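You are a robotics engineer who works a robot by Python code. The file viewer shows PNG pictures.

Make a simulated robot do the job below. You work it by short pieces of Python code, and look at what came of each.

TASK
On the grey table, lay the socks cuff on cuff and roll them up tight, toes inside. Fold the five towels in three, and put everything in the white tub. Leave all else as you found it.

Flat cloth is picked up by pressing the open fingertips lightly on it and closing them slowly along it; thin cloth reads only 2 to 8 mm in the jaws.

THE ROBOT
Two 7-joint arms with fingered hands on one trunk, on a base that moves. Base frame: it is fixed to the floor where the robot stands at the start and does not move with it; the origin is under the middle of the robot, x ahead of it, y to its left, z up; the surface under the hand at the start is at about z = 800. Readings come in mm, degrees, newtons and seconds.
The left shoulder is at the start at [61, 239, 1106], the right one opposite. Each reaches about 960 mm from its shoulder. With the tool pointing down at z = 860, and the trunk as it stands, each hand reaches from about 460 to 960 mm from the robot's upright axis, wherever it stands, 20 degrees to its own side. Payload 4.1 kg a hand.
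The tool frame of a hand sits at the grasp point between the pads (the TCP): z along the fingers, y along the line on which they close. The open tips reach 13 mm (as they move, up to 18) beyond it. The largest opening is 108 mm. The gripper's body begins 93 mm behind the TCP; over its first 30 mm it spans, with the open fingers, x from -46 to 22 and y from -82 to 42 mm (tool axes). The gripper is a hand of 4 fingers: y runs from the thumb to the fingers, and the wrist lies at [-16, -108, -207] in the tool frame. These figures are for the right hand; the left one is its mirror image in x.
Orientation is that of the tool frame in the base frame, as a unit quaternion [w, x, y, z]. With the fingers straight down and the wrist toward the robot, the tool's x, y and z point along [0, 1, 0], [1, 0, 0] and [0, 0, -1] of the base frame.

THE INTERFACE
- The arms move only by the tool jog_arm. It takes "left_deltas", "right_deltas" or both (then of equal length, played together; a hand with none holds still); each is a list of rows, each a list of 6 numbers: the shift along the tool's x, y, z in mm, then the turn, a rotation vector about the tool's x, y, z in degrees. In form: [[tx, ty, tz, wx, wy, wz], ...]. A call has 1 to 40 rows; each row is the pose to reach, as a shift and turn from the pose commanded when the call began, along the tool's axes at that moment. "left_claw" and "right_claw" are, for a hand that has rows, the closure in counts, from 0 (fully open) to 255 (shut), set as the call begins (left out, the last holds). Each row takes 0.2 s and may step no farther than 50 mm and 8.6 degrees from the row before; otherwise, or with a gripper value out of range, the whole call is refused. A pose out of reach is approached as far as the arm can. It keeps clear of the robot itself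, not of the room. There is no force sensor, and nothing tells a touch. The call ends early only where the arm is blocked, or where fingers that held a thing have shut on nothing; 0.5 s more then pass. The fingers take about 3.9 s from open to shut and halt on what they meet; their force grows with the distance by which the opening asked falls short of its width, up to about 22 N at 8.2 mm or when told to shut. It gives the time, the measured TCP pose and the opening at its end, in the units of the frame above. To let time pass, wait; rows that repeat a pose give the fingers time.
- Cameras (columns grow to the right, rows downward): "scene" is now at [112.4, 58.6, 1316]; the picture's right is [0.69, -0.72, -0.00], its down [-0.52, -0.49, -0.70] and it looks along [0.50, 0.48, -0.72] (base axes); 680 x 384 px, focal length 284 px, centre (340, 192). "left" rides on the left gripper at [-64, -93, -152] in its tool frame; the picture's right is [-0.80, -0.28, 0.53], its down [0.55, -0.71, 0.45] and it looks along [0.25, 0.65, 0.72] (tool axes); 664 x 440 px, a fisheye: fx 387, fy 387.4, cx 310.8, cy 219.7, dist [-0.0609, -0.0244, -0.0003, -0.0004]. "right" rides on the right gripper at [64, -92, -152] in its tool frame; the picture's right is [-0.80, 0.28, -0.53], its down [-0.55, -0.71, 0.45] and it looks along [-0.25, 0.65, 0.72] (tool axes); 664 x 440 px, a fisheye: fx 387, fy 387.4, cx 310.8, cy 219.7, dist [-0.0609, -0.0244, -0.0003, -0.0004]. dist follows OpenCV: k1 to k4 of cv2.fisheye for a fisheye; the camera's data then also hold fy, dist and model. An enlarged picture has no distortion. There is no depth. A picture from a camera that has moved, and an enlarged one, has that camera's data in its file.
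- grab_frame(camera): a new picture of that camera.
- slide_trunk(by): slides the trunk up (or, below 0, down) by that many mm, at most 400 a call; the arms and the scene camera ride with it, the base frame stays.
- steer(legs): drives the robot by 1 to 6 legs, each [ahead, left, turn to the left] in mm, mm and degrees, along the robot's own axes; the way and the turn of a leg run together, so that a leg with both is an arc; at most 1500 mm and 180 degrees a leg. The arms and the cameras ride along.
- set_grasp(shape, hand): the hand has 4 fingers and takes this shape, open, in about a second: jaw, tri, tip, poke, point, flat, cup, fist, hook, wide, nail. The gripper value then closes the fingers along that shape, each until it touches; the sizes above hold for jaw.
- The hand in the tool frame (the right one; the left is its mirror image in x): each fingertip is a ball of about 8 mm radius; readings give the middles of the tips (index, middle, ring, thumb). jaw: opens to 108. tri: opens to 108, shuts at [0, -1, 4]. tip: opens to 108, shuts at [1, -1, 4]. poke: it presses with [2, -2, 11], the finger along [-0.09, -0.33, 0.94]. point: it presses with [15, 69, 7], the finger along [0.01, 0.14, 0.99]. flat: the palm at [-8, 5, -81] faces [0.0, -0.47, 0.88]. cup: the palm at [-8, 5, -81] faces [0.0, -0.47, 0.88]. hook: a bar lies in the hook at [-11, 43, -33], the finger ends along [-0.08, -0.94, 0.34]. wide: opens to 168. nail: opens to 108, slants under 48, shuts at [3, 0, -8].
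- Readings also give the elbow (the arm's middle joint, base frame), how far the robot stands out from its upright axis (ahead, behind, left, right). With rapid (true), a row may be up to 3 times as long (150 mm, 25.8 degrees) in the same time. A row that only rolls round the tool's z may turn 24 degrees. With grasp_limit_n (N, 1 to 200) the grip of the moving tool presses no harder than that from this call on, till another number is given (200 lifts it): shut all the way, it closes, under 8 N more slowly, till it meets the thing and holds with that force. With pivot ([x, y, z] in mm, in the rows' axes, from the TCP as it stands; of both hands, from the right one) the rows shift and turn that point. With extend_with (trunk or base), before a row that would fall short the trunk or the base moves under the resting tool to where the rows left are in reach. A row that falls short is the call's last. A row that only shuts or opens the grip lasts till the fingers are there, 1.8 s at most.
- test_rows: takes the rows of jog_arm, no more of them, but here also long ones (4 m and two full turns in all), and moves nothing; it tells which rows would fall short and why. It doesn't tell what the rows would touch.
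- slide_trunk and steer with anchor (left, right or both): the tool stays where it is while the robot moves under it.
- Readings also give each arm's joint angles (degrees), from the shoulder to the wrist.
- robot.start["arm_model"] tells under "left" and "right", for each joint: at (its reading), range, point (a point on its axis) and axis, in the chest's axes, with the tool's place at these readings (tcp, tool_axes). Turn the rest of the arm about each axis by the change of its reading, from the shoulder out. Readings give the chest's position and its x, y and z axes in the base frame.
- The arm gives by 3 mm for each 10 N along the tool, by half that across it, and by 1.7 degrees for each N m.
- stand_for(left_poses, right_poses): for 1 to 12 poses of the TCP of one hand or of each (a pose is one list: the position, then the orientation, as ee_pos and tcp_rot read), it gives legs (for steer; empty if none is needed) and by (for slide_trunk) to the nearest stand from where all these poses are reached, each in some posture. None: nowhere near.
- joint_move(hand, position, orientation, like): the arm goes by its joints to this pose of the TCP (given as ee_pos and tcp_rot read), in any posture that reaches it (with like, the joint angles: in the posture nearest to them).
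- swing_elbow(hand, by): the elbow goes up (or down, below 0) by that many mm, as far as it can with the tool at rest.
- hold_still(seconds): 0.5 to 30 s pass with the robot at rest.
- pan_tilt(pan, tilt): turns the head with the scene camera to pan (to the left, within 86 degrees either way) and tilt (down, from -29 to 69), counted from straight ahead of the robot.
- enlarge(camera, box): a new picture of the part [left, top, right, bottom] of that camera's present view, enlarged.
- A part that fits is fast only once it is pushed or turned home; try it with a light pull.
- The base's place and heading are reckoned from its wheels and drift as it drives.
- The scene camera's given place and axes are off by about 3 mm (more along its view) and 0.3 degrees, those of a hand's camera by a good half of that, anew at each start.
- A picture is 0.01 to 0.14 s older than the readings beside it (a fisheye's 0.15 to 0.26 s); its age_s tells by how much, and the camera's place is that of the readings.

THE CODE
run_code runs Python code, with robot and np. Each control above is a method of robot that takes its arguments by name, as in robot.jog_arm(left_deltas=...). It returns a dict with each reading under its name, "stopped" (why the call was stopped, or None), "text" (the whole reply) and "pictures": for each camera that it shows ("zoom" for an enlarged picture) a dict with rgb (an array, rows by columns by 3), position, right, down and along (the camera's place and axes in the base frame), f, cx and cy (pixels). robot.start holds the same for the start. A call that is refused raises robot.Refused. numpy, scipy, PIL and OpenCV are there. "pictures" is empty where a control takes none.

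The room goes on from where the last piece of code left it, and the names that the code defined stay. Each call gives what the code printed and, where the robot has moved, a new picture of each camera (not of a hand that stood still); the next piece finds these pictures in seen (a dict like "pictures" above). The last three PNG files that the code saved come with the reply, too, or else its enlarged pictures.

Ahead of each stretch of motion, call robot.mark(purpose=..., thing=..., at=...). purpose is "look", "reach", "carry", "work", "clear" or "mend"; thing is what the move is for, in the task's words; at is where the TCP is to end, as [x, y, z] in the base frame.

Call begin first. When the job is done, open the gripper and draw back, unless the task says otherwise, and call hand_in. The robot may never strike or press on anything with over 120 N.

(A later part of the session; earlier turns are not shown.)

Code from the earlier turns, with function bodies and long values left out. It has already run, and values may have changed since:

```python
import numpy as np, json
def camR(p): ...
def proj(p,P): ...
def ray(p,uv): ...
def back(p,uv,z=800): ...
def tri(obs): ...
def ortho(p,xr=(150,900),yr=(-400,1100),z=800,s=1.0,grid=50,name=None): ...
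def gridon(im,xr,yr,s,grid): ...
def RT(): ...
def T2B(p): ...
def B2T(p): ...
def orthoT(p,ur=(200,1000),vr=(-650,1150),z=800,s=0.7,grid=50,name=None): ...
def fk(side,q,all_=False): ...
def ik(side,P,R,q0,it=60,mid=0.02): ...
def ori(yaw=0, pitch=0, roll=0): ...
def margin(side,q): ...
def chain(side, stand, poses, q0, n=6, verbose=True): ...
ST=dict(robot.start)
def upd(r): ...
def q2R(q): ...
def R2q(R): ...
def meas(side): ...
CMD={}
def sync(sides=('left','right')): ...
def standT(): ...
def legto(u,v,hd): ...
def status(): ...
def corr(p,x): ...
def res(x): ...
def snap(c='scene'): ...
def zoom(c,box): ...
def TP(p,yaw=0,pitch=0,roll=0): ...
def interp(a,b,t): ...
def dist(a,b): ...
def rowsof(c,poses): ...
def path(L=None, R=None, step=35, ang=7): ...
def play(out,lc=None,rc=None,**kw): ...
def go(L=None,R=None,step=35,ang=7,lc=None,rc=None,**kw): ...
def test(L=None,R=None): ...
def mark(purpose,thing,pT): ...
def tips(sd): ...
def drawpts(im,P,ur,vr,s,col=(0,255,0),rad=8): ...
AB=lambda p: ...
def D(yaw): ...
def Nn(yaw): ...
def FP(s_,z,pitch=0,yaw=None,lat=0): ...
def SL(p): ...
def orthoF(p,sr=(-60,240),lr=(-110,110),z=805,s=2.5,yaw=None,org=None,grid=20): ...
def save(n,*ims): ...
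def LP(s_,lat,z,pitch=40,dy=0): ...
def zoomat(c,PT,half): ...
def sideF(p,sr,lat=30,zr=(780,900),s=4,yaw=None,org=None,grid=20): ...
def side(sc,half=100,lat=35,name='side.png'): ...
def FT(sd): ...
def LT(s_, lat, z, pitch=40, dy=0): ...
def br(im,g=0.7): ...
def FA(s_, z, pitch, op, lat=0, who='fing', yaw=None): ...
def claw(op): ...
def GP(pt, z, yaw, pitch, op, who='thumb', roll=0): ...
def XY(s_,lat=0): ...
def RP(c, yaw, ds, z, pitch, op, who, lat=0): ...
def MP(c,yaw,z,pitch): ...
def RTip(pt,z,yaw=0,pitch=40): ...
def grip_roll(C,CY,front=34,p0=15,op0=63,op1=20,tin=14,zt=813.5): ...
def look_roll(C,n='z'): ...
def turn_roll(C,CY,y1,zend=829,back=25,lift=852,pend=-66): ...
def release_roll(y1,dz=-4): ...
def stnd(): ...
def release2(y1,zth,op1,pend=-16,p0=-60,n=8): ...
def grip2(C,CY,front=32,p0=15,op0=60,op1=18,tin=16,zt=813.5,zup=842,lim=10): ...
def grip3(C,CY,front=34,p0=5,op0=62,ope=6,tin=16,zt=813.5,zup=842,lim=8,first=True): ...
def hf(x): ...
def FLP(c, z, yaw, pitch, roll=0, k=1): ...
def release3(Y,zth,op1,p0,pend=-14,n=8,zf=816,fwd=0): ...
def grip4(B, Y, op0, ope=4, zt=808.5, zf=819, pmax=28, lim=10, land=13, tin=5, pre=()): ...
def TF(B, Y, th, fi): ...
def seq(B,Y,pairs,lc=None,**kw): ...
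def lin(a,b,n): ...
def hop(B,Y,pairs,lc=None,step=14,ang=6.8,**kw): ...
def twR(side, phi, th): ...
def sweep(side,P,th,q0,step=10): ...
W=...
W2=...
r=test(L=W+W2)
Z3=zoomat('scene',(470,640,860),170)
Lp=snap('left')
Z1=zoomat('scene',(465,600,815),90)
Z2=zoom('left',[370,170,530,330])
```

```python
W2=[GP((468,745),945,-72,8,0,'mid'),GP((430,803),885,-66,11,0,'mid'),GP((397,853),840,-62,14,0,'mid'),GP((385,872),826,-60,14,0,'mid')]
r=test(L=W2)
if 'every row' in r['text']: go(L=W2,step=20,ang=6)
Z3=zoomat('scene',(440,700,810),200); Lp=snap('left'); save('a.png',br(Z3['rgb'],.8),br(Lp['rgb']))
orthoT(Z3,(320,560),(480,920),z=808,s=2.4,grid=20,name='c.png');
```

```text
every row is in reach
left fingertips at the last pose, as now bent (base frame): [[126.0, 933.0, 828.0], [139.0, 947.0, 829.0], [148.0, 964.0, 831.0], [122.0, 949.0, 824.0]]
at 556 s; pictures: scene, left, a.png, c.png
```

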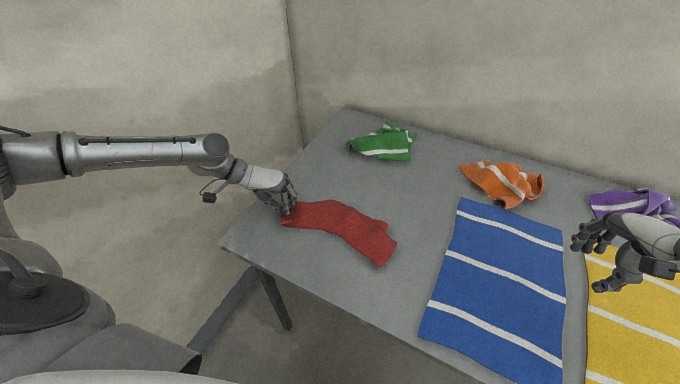

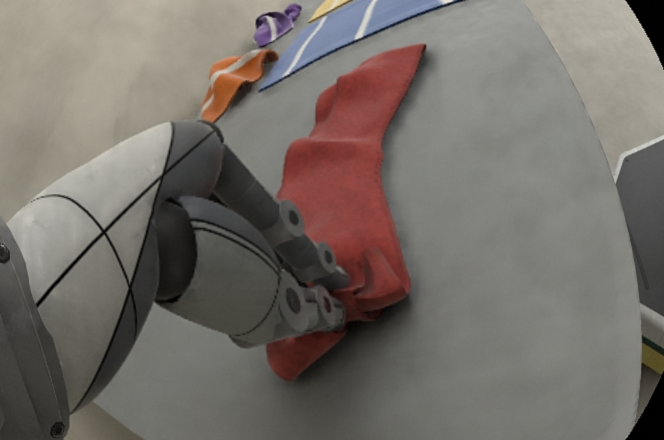

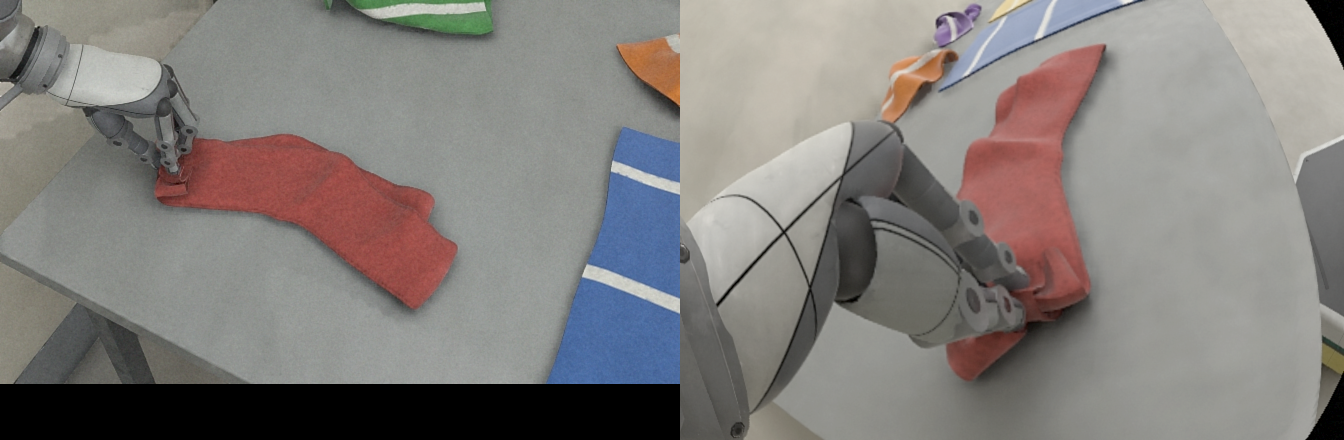

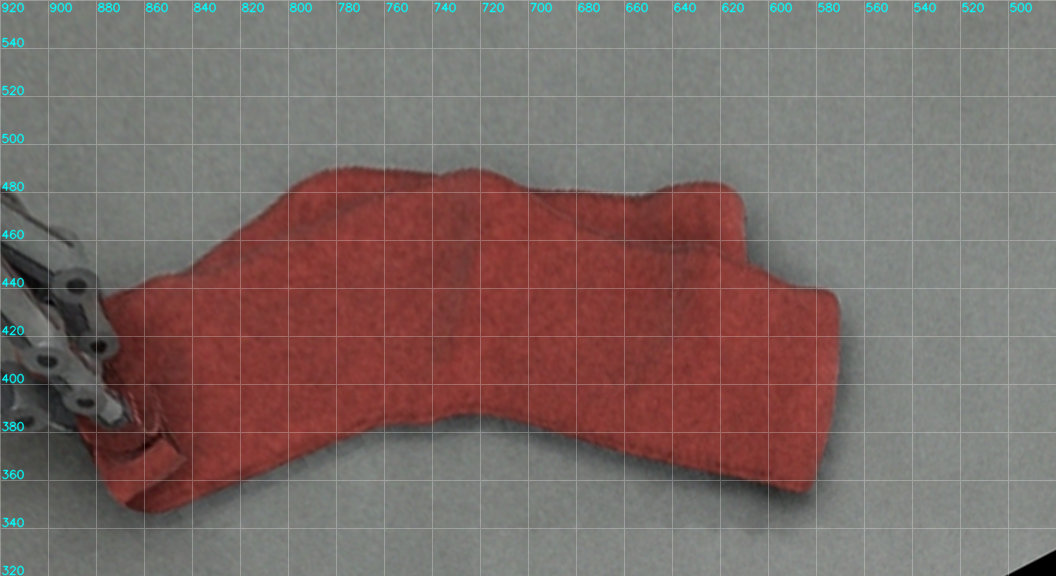

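```python
Z1=zoomat('scene',(420,600,808),65); Z2=zoom('left',[300,25,440,165])
save('a.png',br(Z1['rgb'],.6)); save('b.png',br(Z2['rgb'],.6))
Rp=snap('right'); save('c.png',br(Rp['rgb']))
```

```text
at 559 s; pictures: a.png, b.png, c.png
```

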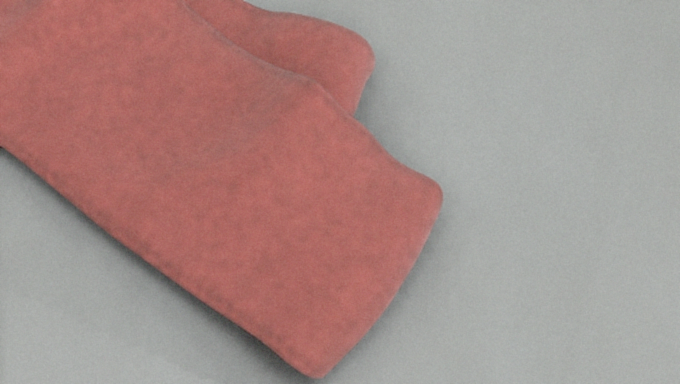

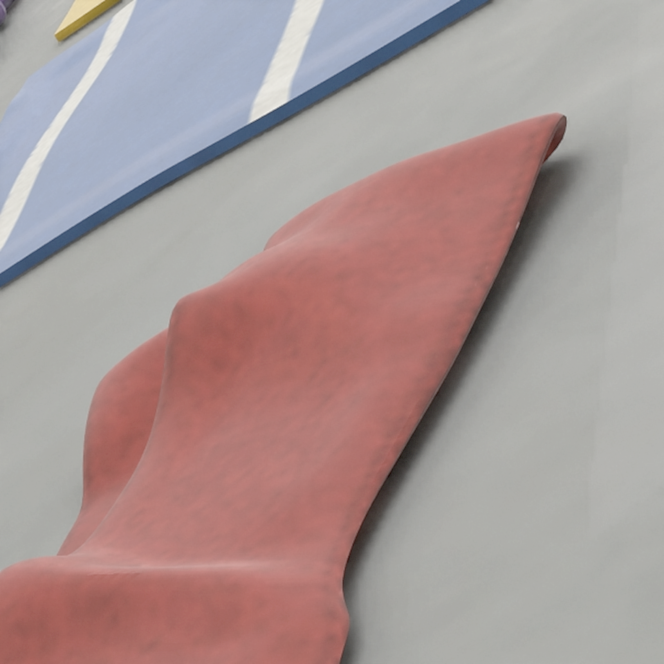

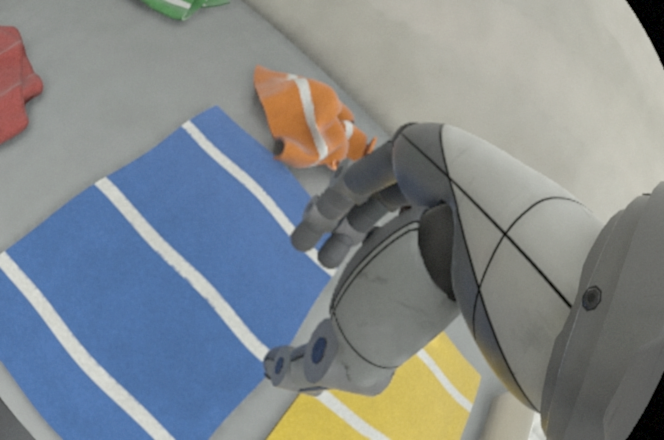

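```python
mark('mend','socks: let the tucked toes drop open',(505,470,1168))
W=[GP((420,810),915,-66,10,0,'mid'),GP((465,720),1040,-74,5,0,'mid'),GP((490,610),1150,-78,1,0,'mid'),GP((505,470),1168,-78,0,0,'mid')]
r=test(L=W)
if 'every row' in r['text']: go(L=W,step=[28,28,28,22],ang=6)
status()
Z3=zoomat('scene',(470,480,920),140); Lp=snap('left'); Rp=snap('right'); save('a.png',br(Z3['rgb'],.8),br(Lp['rgb'])); save('b.png',br(Rp['rgb']))
```

```text
every row is in reach
left fingertips at the last pose, as now bent (base frame): [[349.0, 581.0, 1169.0], [366.0, 591.0, 1170.0], [380.0, 604.0, 1174.0], [350.0, 598.0, 1169.0]]
t 565.1 stand [-92.9 476.1   9.4] chest z 1229.4 out [640.0, 290.0, 380.0, 680.0]
left [ 504.7  469.  1173.5] yaw -78 pitch 0 open 0.0 cmd-err [-0.3 -1.   1.5] q [ 98.  38. -69.  99. 108. -58.  -6.] elb [ 304.  866. 1348.]
right [ 418.4  258.3 1000.7] yaw 15 pitch 0 open 53.9 cmd-err [-1.6 -1.7  0.7] q [  59.   94.  -62.  135. -120.   57. -117.] elb [ 199.  -84. 1306.]
at 566 s; pictures: scene, left, a.png, b.png
```

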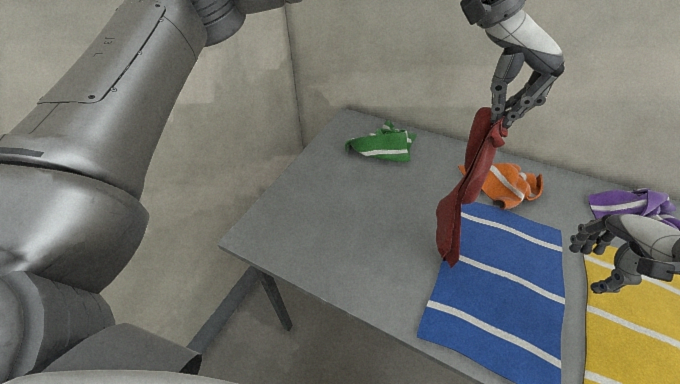

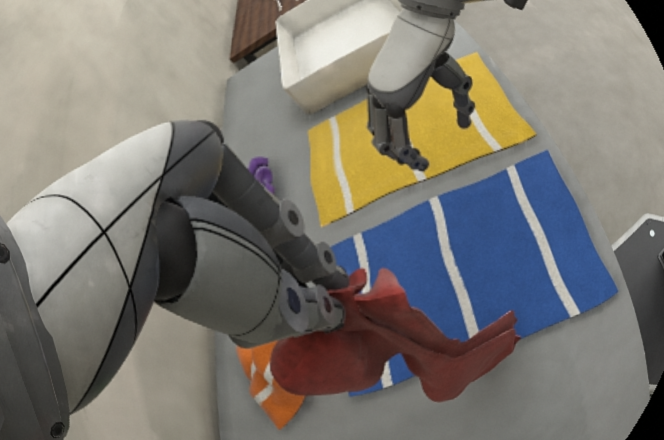

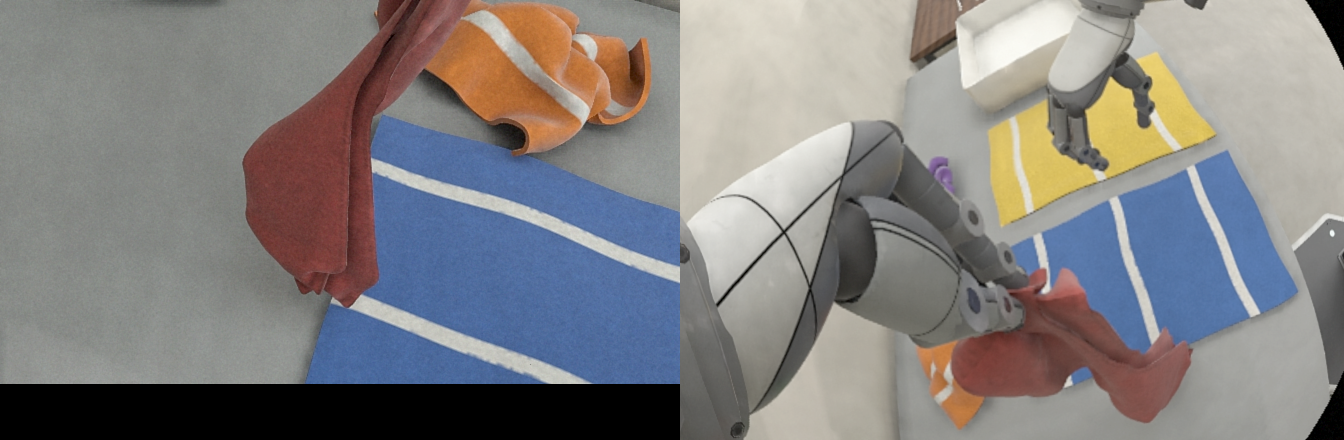

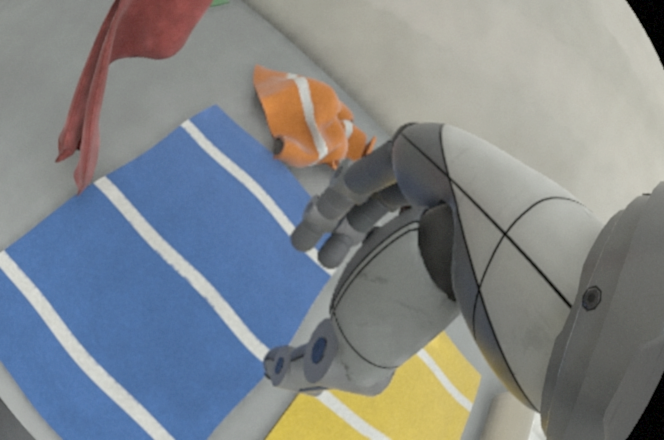

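```python
upd(robot.hold_still(seconds=2.0))
Z3=zoomat('scene',(470,480,920),140); Lp=snap('left'); Rp=snap('right'); save('a.png',br(Z3['rgb'],.8),br(Lp['rgb'])); save('b.png',br(Rp['rgb']))
```

```text
at 571 s; pictures: scene, a.png, b.png
```

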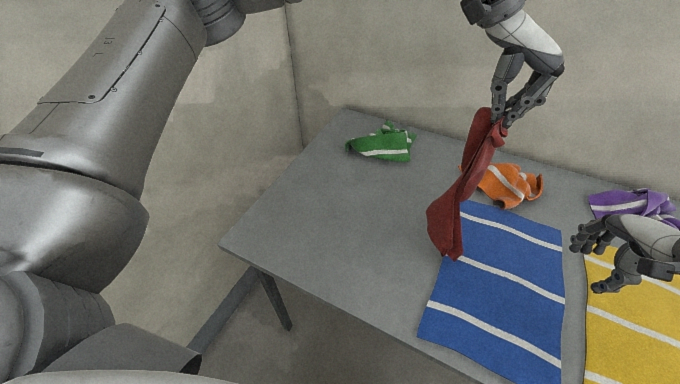

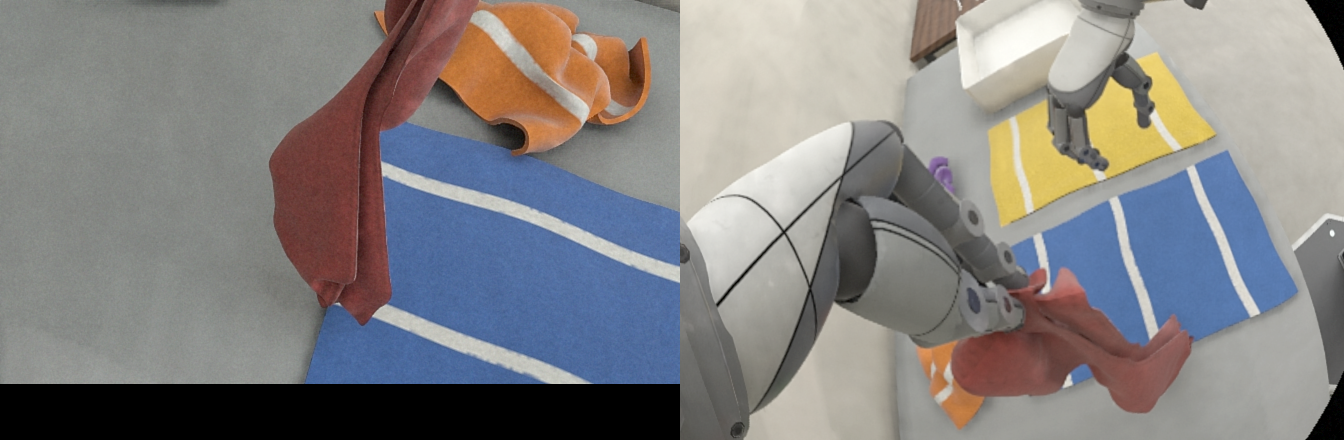

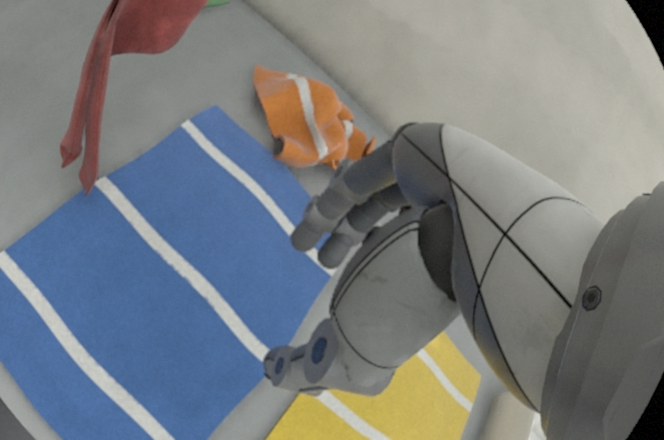

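```python
for n_,obs in (('tipA',[(Z3,(364,322)),(Rp,(88,191))]),('tipB',[(Z3,(325,305)),(Rp,(63,166))]),('soleB',[(Z3,(270,162)),(Lp,(462,410))]),('toe top B',[(Z3,(356,278)),(Lp,(510,335))]),('toe top A',[(Z3,(390,295)),(Lp,(494,317))])):
    X,e=tri(obs); print(n_,B2T(X),np.round(e,1))
print(B2T(Rp['position']))
```

```text
tipA [436.7 434.  838.1] [2. 2.]
tipB [425.1 463.2 855. ] [1.2 1.2]
soleB [497.7 528.9 892.8] [2.8 2.8]
toe top B [425.7 457.3 894.2] [4.1 4.1]
toe top A [438.2 428.  874.4] [0.7 0.7]
[ 312.3  293.6 1151.4]
at 571 s; pictures: none, as the robot has not moved
```

```python
mark('mend','socks: lay out flat again',(400,870,824))
W=[GP((508,445),1147,-124,0,0,'mid')]
r=test(L=W)
if 'every row' in r['text']:
    go(L=W,step=10,ang=3.5); upd(robot.hold_still(seconds=2.0))
status()
Z3=zoomat('scene',(470,480,900),140); Lp=snap('left'); Rp=snap('right'); save('a.png',br(Z3['rgb'],.8),br(Lp['rgb'])); save('b.png',br(Rp['rgb']))
```

```text
every row is in reach
left fingertips at the last pose, as now bent (base frame): [[354.0, 565.0, 1148.0], [373.0, 559.0, 1149.0], [392.0, 559.0, 1153.0], [367.0, 576.0, 1148.0]]
t 577.1 stand [-92.9 476.1   9.4] chest z 1229.7 out [730.0, 290.0, 310.0, 680.0]
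left [ 507.7  444.5 1152.4] yaw -124 pitch 0 open 0.0 cmd-err [-0.3 -0.5  1.4] q [ 96.  21. -58.  71. 124. -88. -59.] elb [ 340.  768. 1304.]
right [ 418.6  257.4 1000.4] yaw 15 pitch 0 open 53.9 cmd-err [-1.4 -2.6  0.4] q [  59.   94.  -62.  135. -120.   57. -117.] elb [ 199.  -84. 1306.]
at 577 s; pictures: scene, left, a.png, b.png
```

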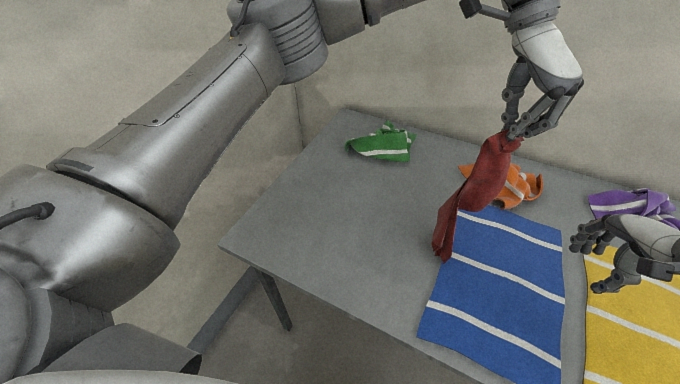

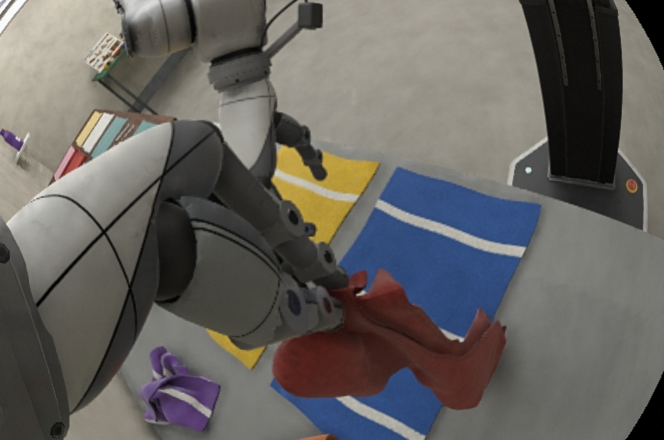

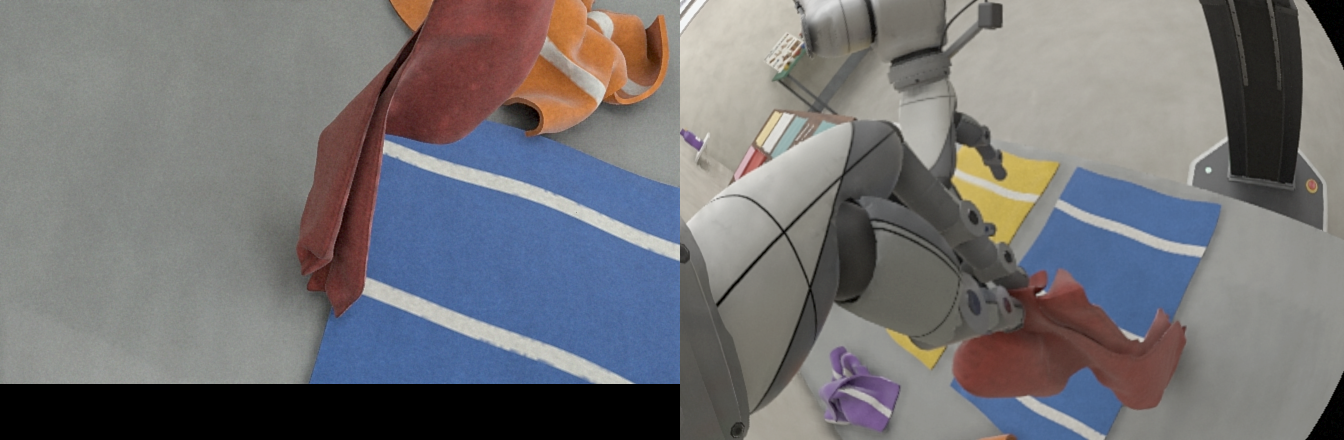

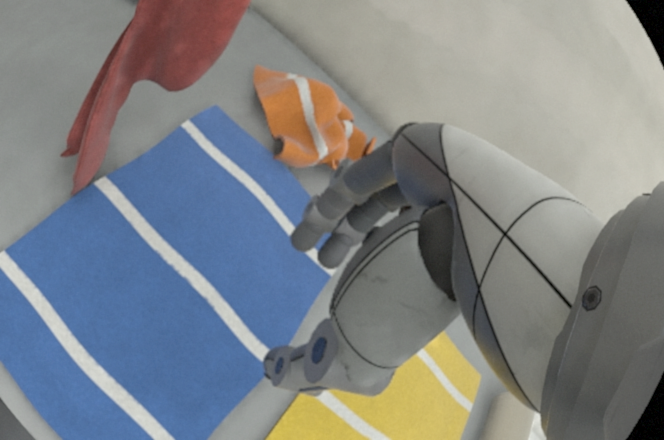

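```python
W=[GP((508,500),1130,-123,0,0,'mid'),GP((508,570),1108,-120,0,0,'mid'),GP((508,640),1078,-112,2,0,'mid')]
r=test(L=W)
if 'every row' in r['text']: go(L=W,step=14,ang=4)
Z3=zoomat('scene',(460,590,850),110); Lp=snap('left'); Rp=snap('right'); save('a.png',br(Z3['rgb'],.8),br(Lp['rgb'])); save('b.png',br(Rp['rgb']))
```

```text
every row is in reach
left fingertips at the last pose, as now bent (base frame): [[301.0, 751.0, 1079.0], [320.0, 749.0, 1080.0], [339.0, 752.0, 1084.0], [311.0, 764.0, 1079.0]]
at 582 s; pictures: scene, left, a.png, b.png
```

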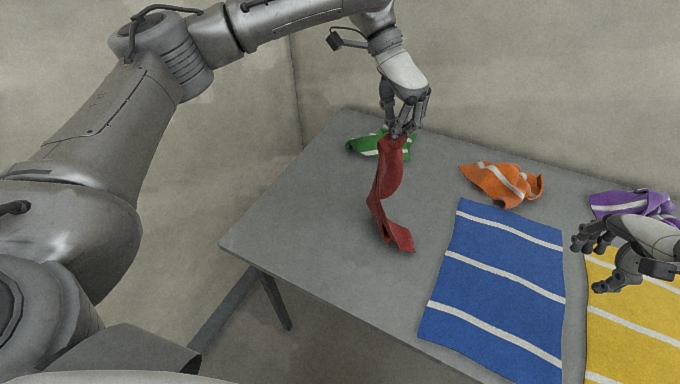

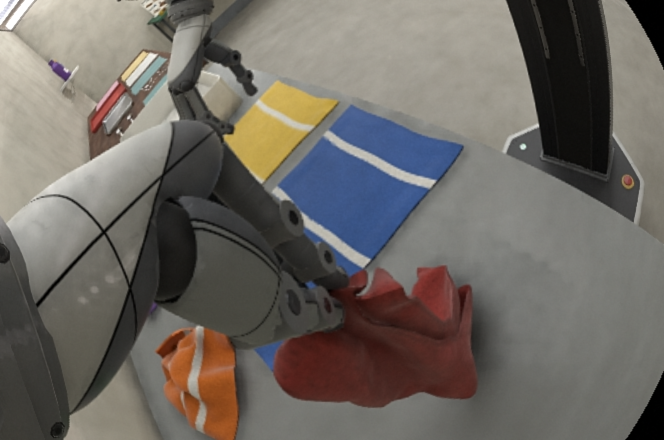

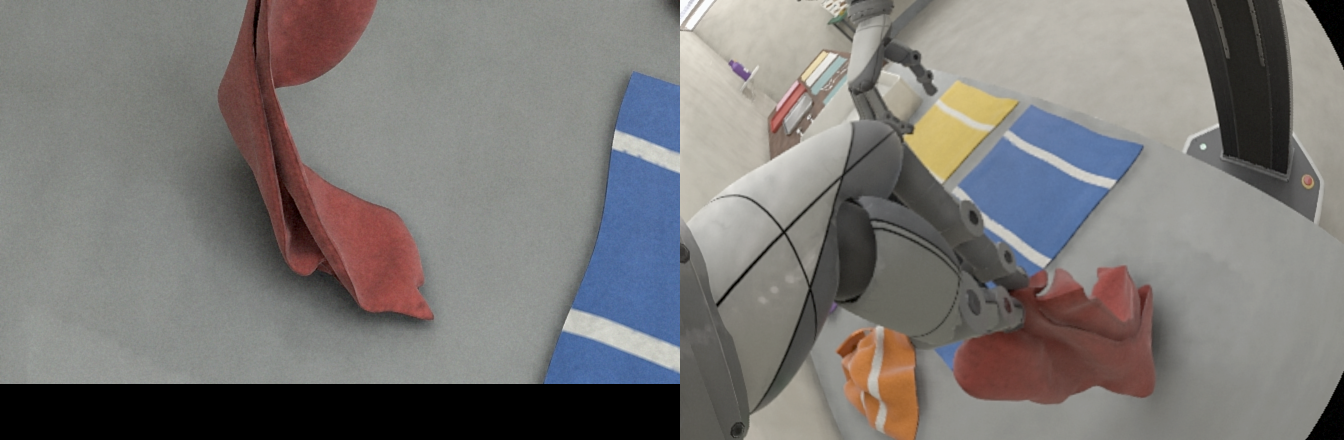

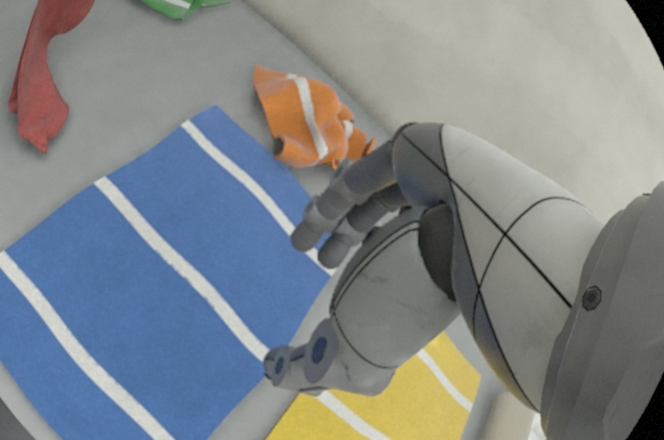

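```python
Z1=zoomat('scene',(445,585,815),55); Z2=zoom('left',[390,240,510,360])
save('a.png',br(Z1['rgb'],.6)); save('b.png',br(Z2['rgb'],.6)); print(B2T(back(Z3,(432,318),803)),B2T(back(Z3,(305,275),803)))
```

```text
[436.9 521.2 803. ] [430.5 594.4 803. ]
at 583 s; pictures: a.png, b.png
```

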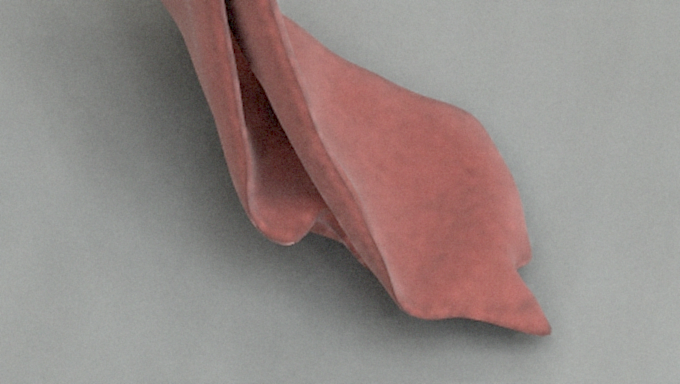

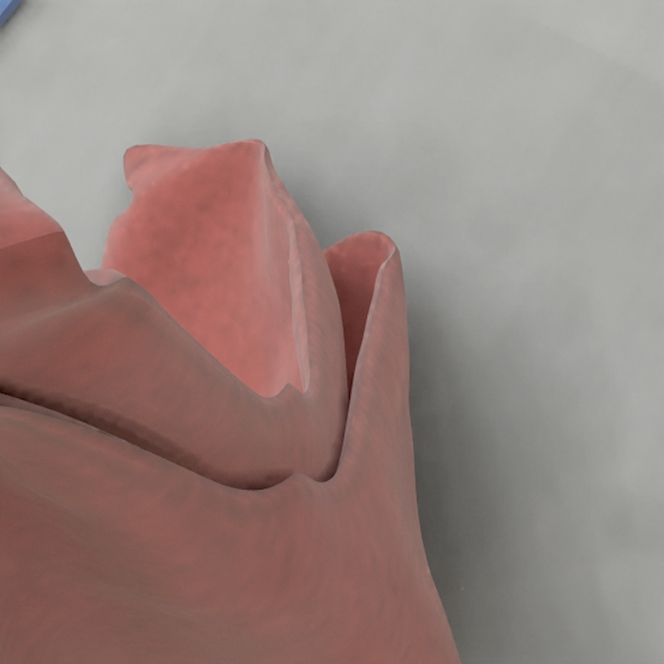

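```python
W2=[GP((502,705),1020,-98,4,0,'mid'),GP((474,762),955,-82,8,0,'mid'),GP((438,812),892,-70,11,0,'mid'),GP((407,856),842,-62,14,0,'mid'),GP((395,876),826,-60,14,0,'mid')]
r=test(L=W2)
if 'every row' in r['text']: go(L=W2,step=20,ang=6)
Z3=zoomat('scene',(440,700,810),200); Lp=snap('left'); save('a.png',br(Z3['rgb'],.8),br(Lp['rgb']))
orthoT(Z3,(320,560),(480,920),z=808,s=2.4,grid=20,name='c.png');
```

```text
every row is in reach
left fingertips at the last pose, as now bent (base frame): [[134.0, 939.0, 828.0], [148.0, 954.0, 829.0], [156.0, 971.0, 831.0], [130.0, 955.0, 825.0]]
at 588 s; pictures: scene, left, a.png, c.png
```

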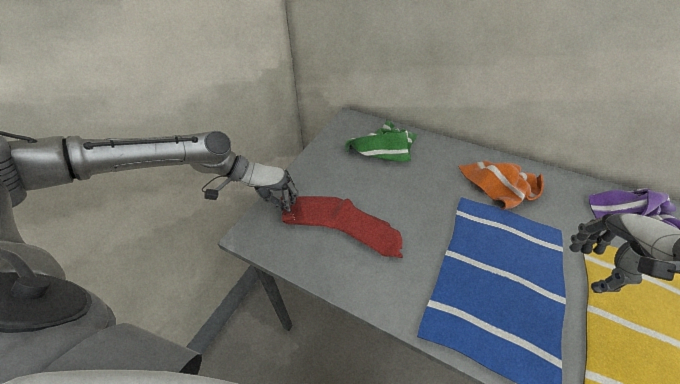

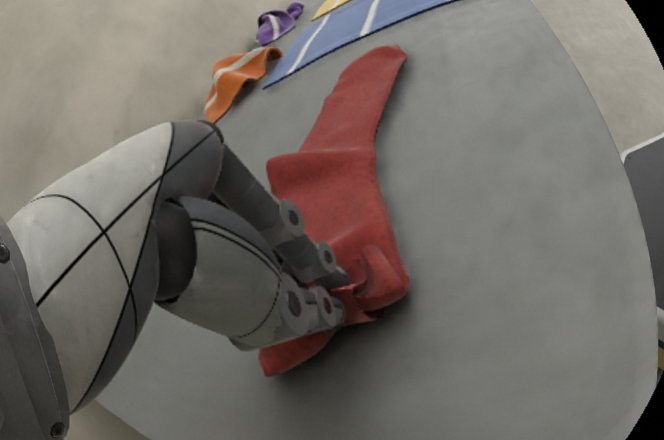

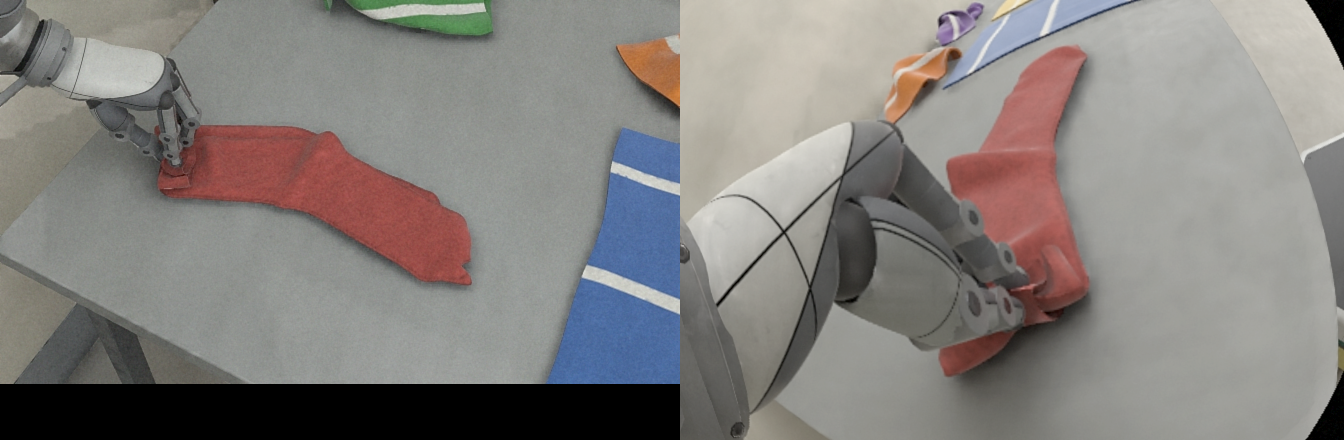

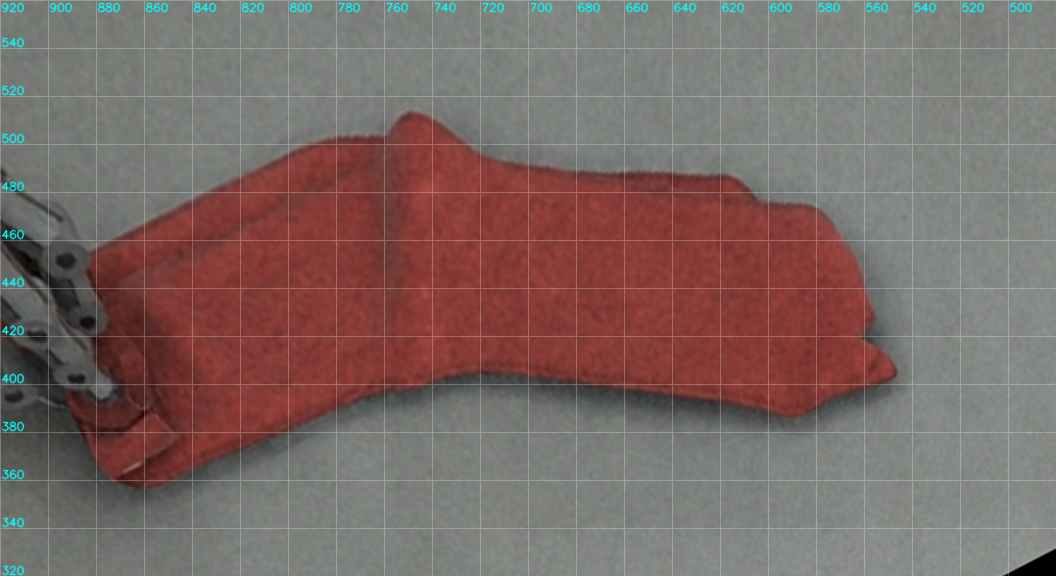

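```python
mark('clear','sock cuffs',(392,880,865))
play({'left':[GP((395-1.5*i,876+2.6*i),826+i,-60,14,0,'mid') for i in range(1,6)]},lc=claw(28))
go(L=[GP((392,880),865,-62,12,0,'mid')],step=14)
mark('mend','top sock: draw its foot back so the cuffs end level',(440,680,813))
go(L=[GP((425,770),872,-78,7,0,'mid'),GP((437,682),845,-93,3,0,'mid')],step=28,lc=claw(18))
Z3=zoomat('scene',(440,720,810),220); Lp=snap('left'); save('a.png',br(Z3['rgb'],.8),br(Lp['rgb']))
orthoT(Z3,(320,560),(500,980),z=808,s=2.2,grid=20,name='c.png'); print(ST['left_opening'])
```

```text
19.1
at 594 s; pictures: scene, left, a.png, c.png
```

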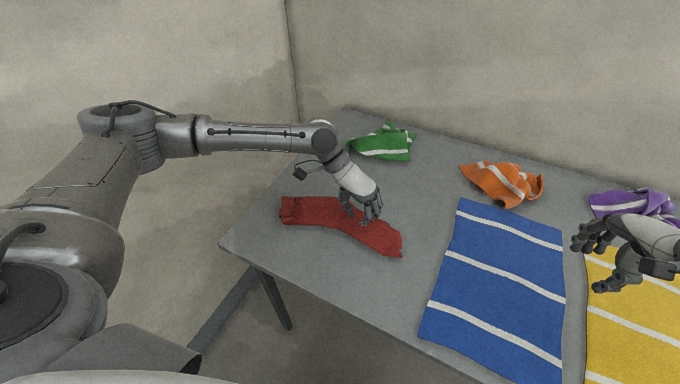

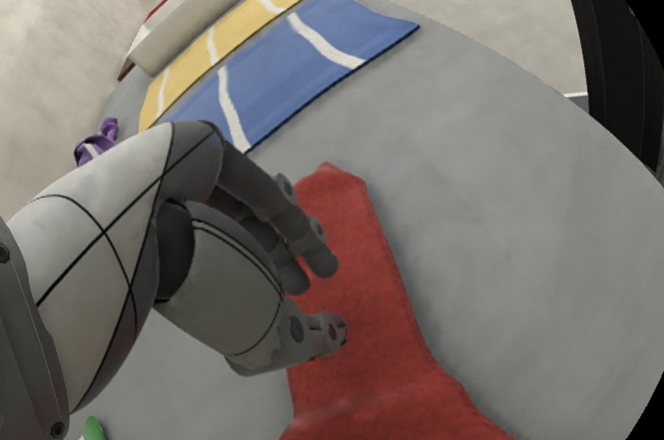

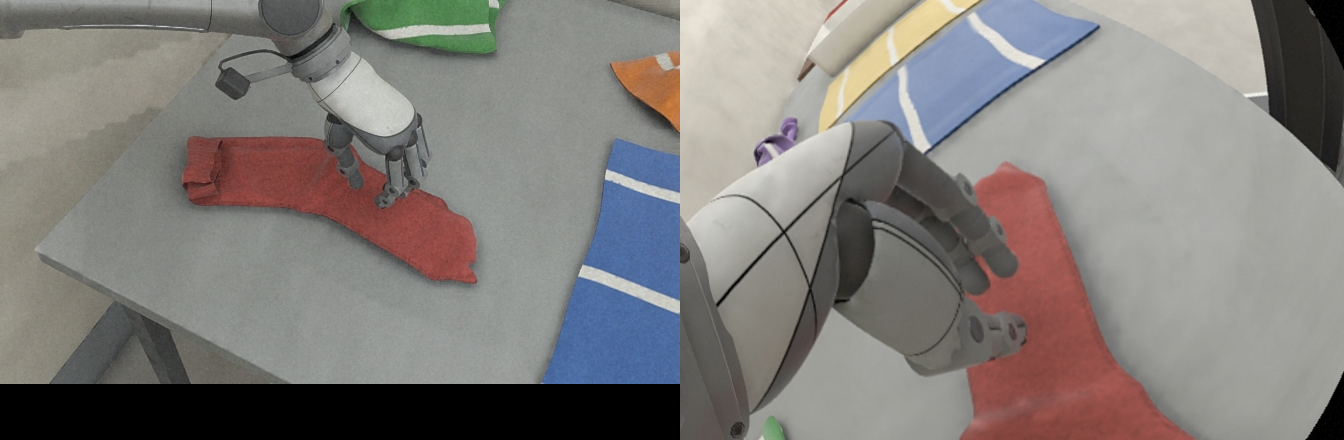

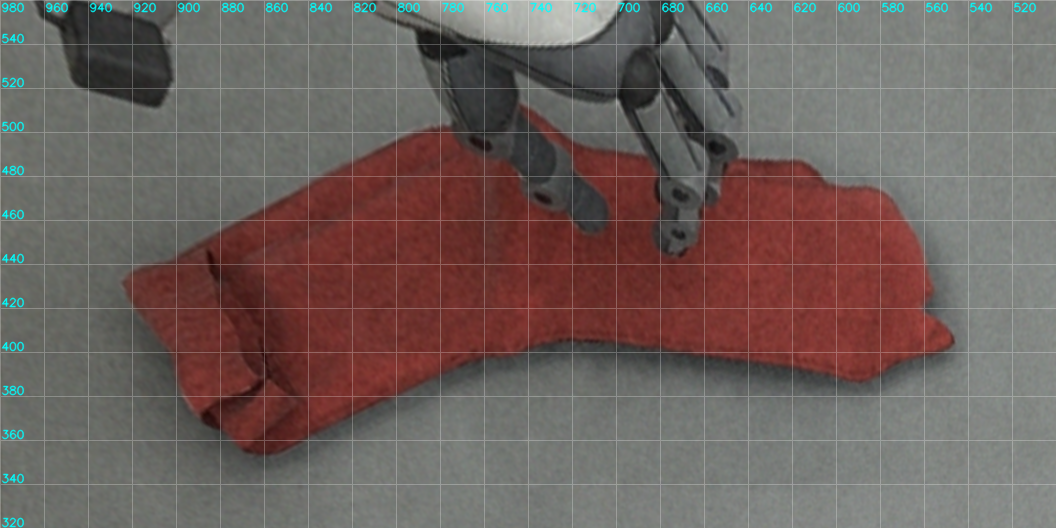

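```python
Cc=np.array([437,684.])
go(L=[GP(Cc,822,-93,3,0,'mid'),GP(Cc,812.5,-93,3,0,'mid')],step=[14,6])
play({'left':[CMD['left']]*6},lc=255,grasp_limit_n=10)
print(ST['left_opening'],tips('left'))
go(L=[GP(Cc+np.array([0,6]),850,-93,3,0,'mid')],step=10)
Z3=zoomat('scene',(440,660,820),130); Lp=snap('left'); save('a.png',br(Z3['rgb'],.7),br(Lp['rgb'],.6))
orthoT(Z3,(360,540),(520,800),z=808,s=3,grid=20,name='c.png');
```

```text
0.0 [[427.7 683.1 814.1]
 [446.4 683.9 814.9]
 [464.5 682.2 819.2]
 [435.3 689.7 814.2]]
at 600 s; pictures: scene, left, a.png, c.png
```

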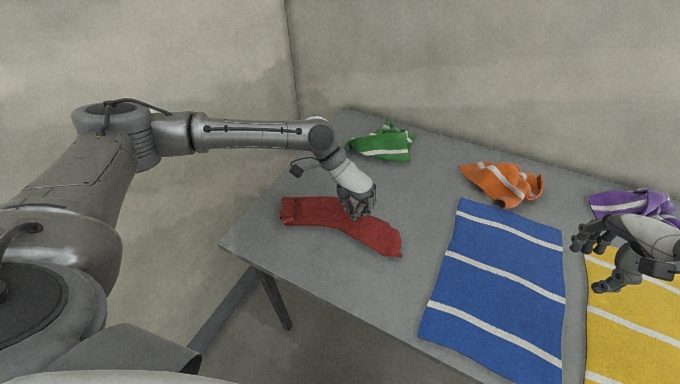

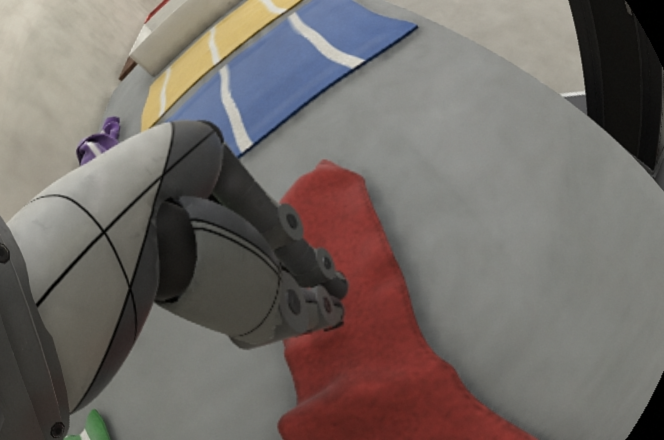

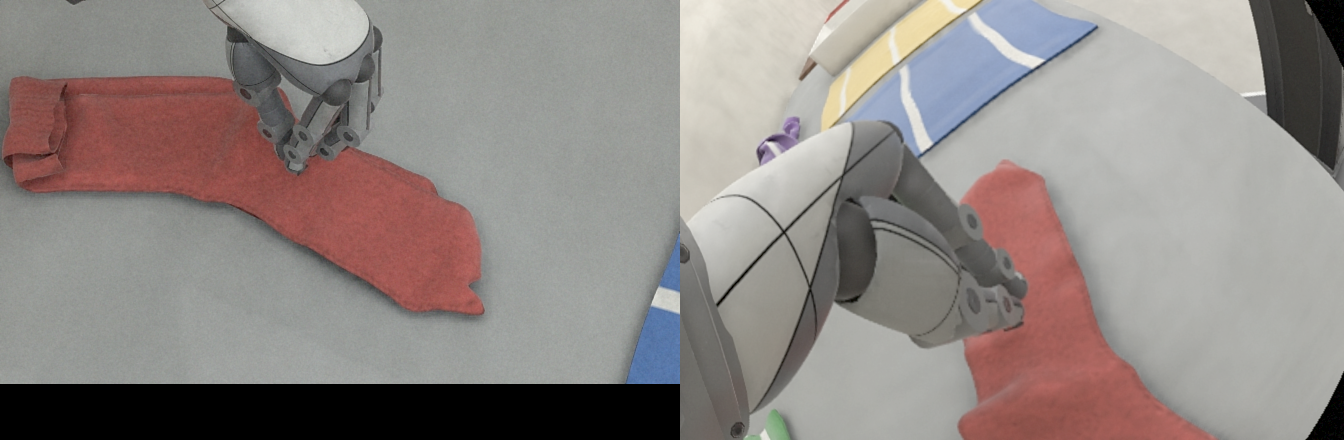

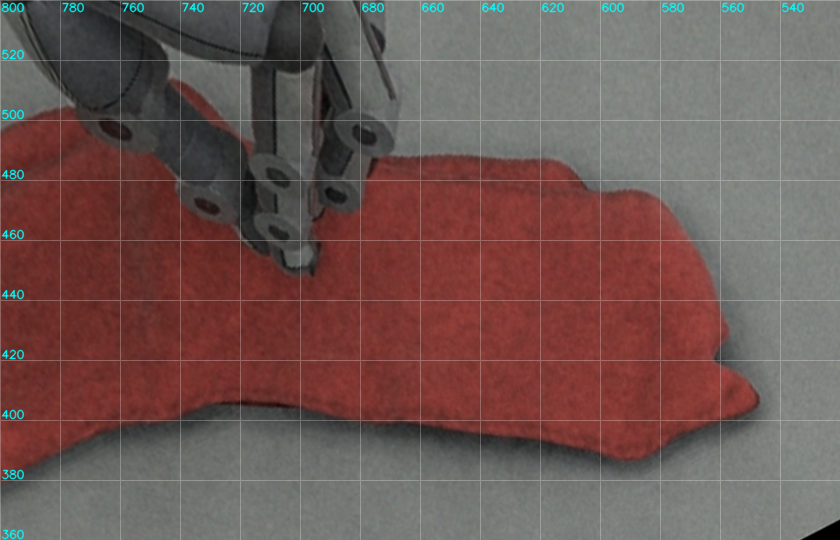

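```python
go(L=[GP(Cc,835,-93,3,0,'mid'),GP(Cc,828,-93,3,0,'mid'),GP(Cc,822,-93,3,0,'mid'),GP(Cc,812.5,-93,3,0,'mid')],step=[9,5,5,5],lc=claw(25))
print(ST['left_opening'])
play({'left':[CMD['left']]*7},lc=255,grasp_limit_n=10)
print(ST['left_opening'],tips('left'))
go(L=[GP(Cc+np.array([0,6]),850,-93,3,0,'mid')],step=10)
Z3=zoomat('scene',(440,660,820),130); Lp=snap('left'); save('a.png',br(Z3['rgb'],.7),br(Lp['rgb'],.6))
orthoT(Z3,(360,540),(520,800),z=808,s=3,grid=20,name='c.png');
```

```text
25.1
0.0 [[428.2 683.9 814.3]
 [445.6 678.7 813.3]
 [464.1 681.  817.6]
 [435.5 691.4 813.7]]
at 609 s; pictures: scene, a.png, c.png
```

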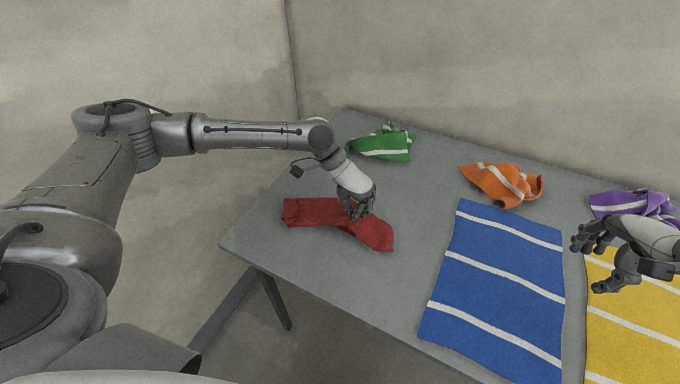

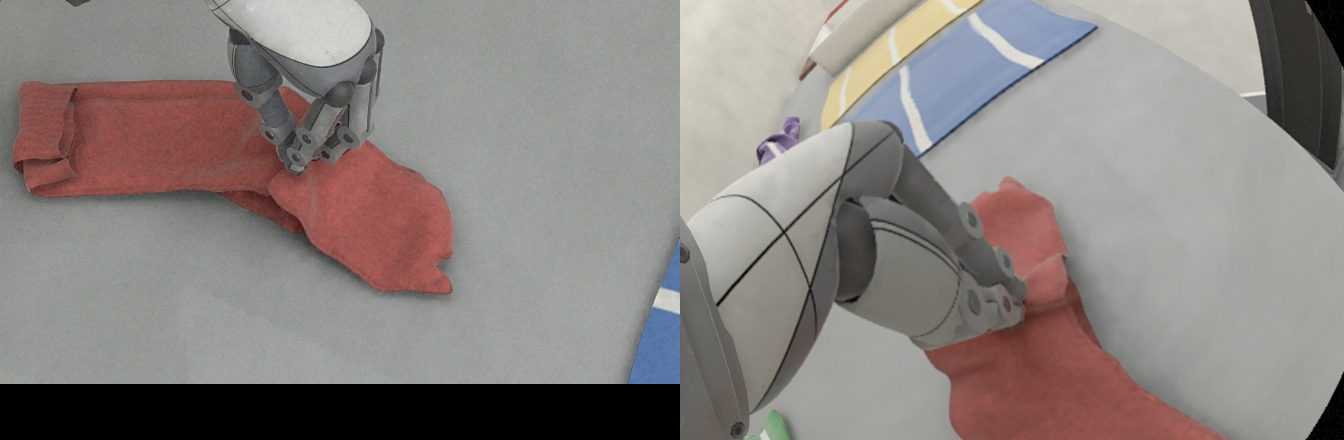

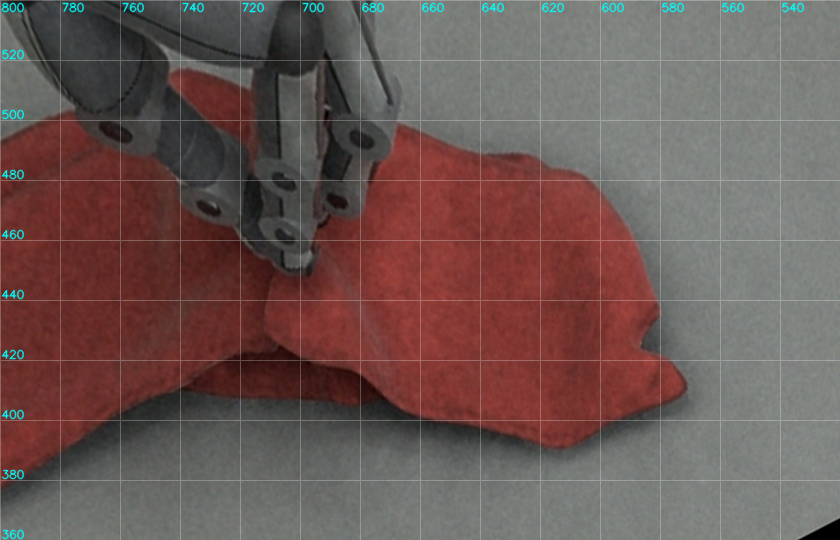

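```python
go(L=[GP((438,712),866,-93,3,0,'mid'),GP((439,738),856,-93,3,0,'mid')],step=8)
Z3=zoomat('scene',(440,680,820),130); Lp=snap('left'); save('a.png',br(Z3['rgb'],.7),br(Lp['rgb'],.6))
orthoT(Z3,(360,540),(540,820),z=808,s=3,grid=20,name='c.png');
```

```text
at 611 s; pictures: scene, left, a.png, c.png
```

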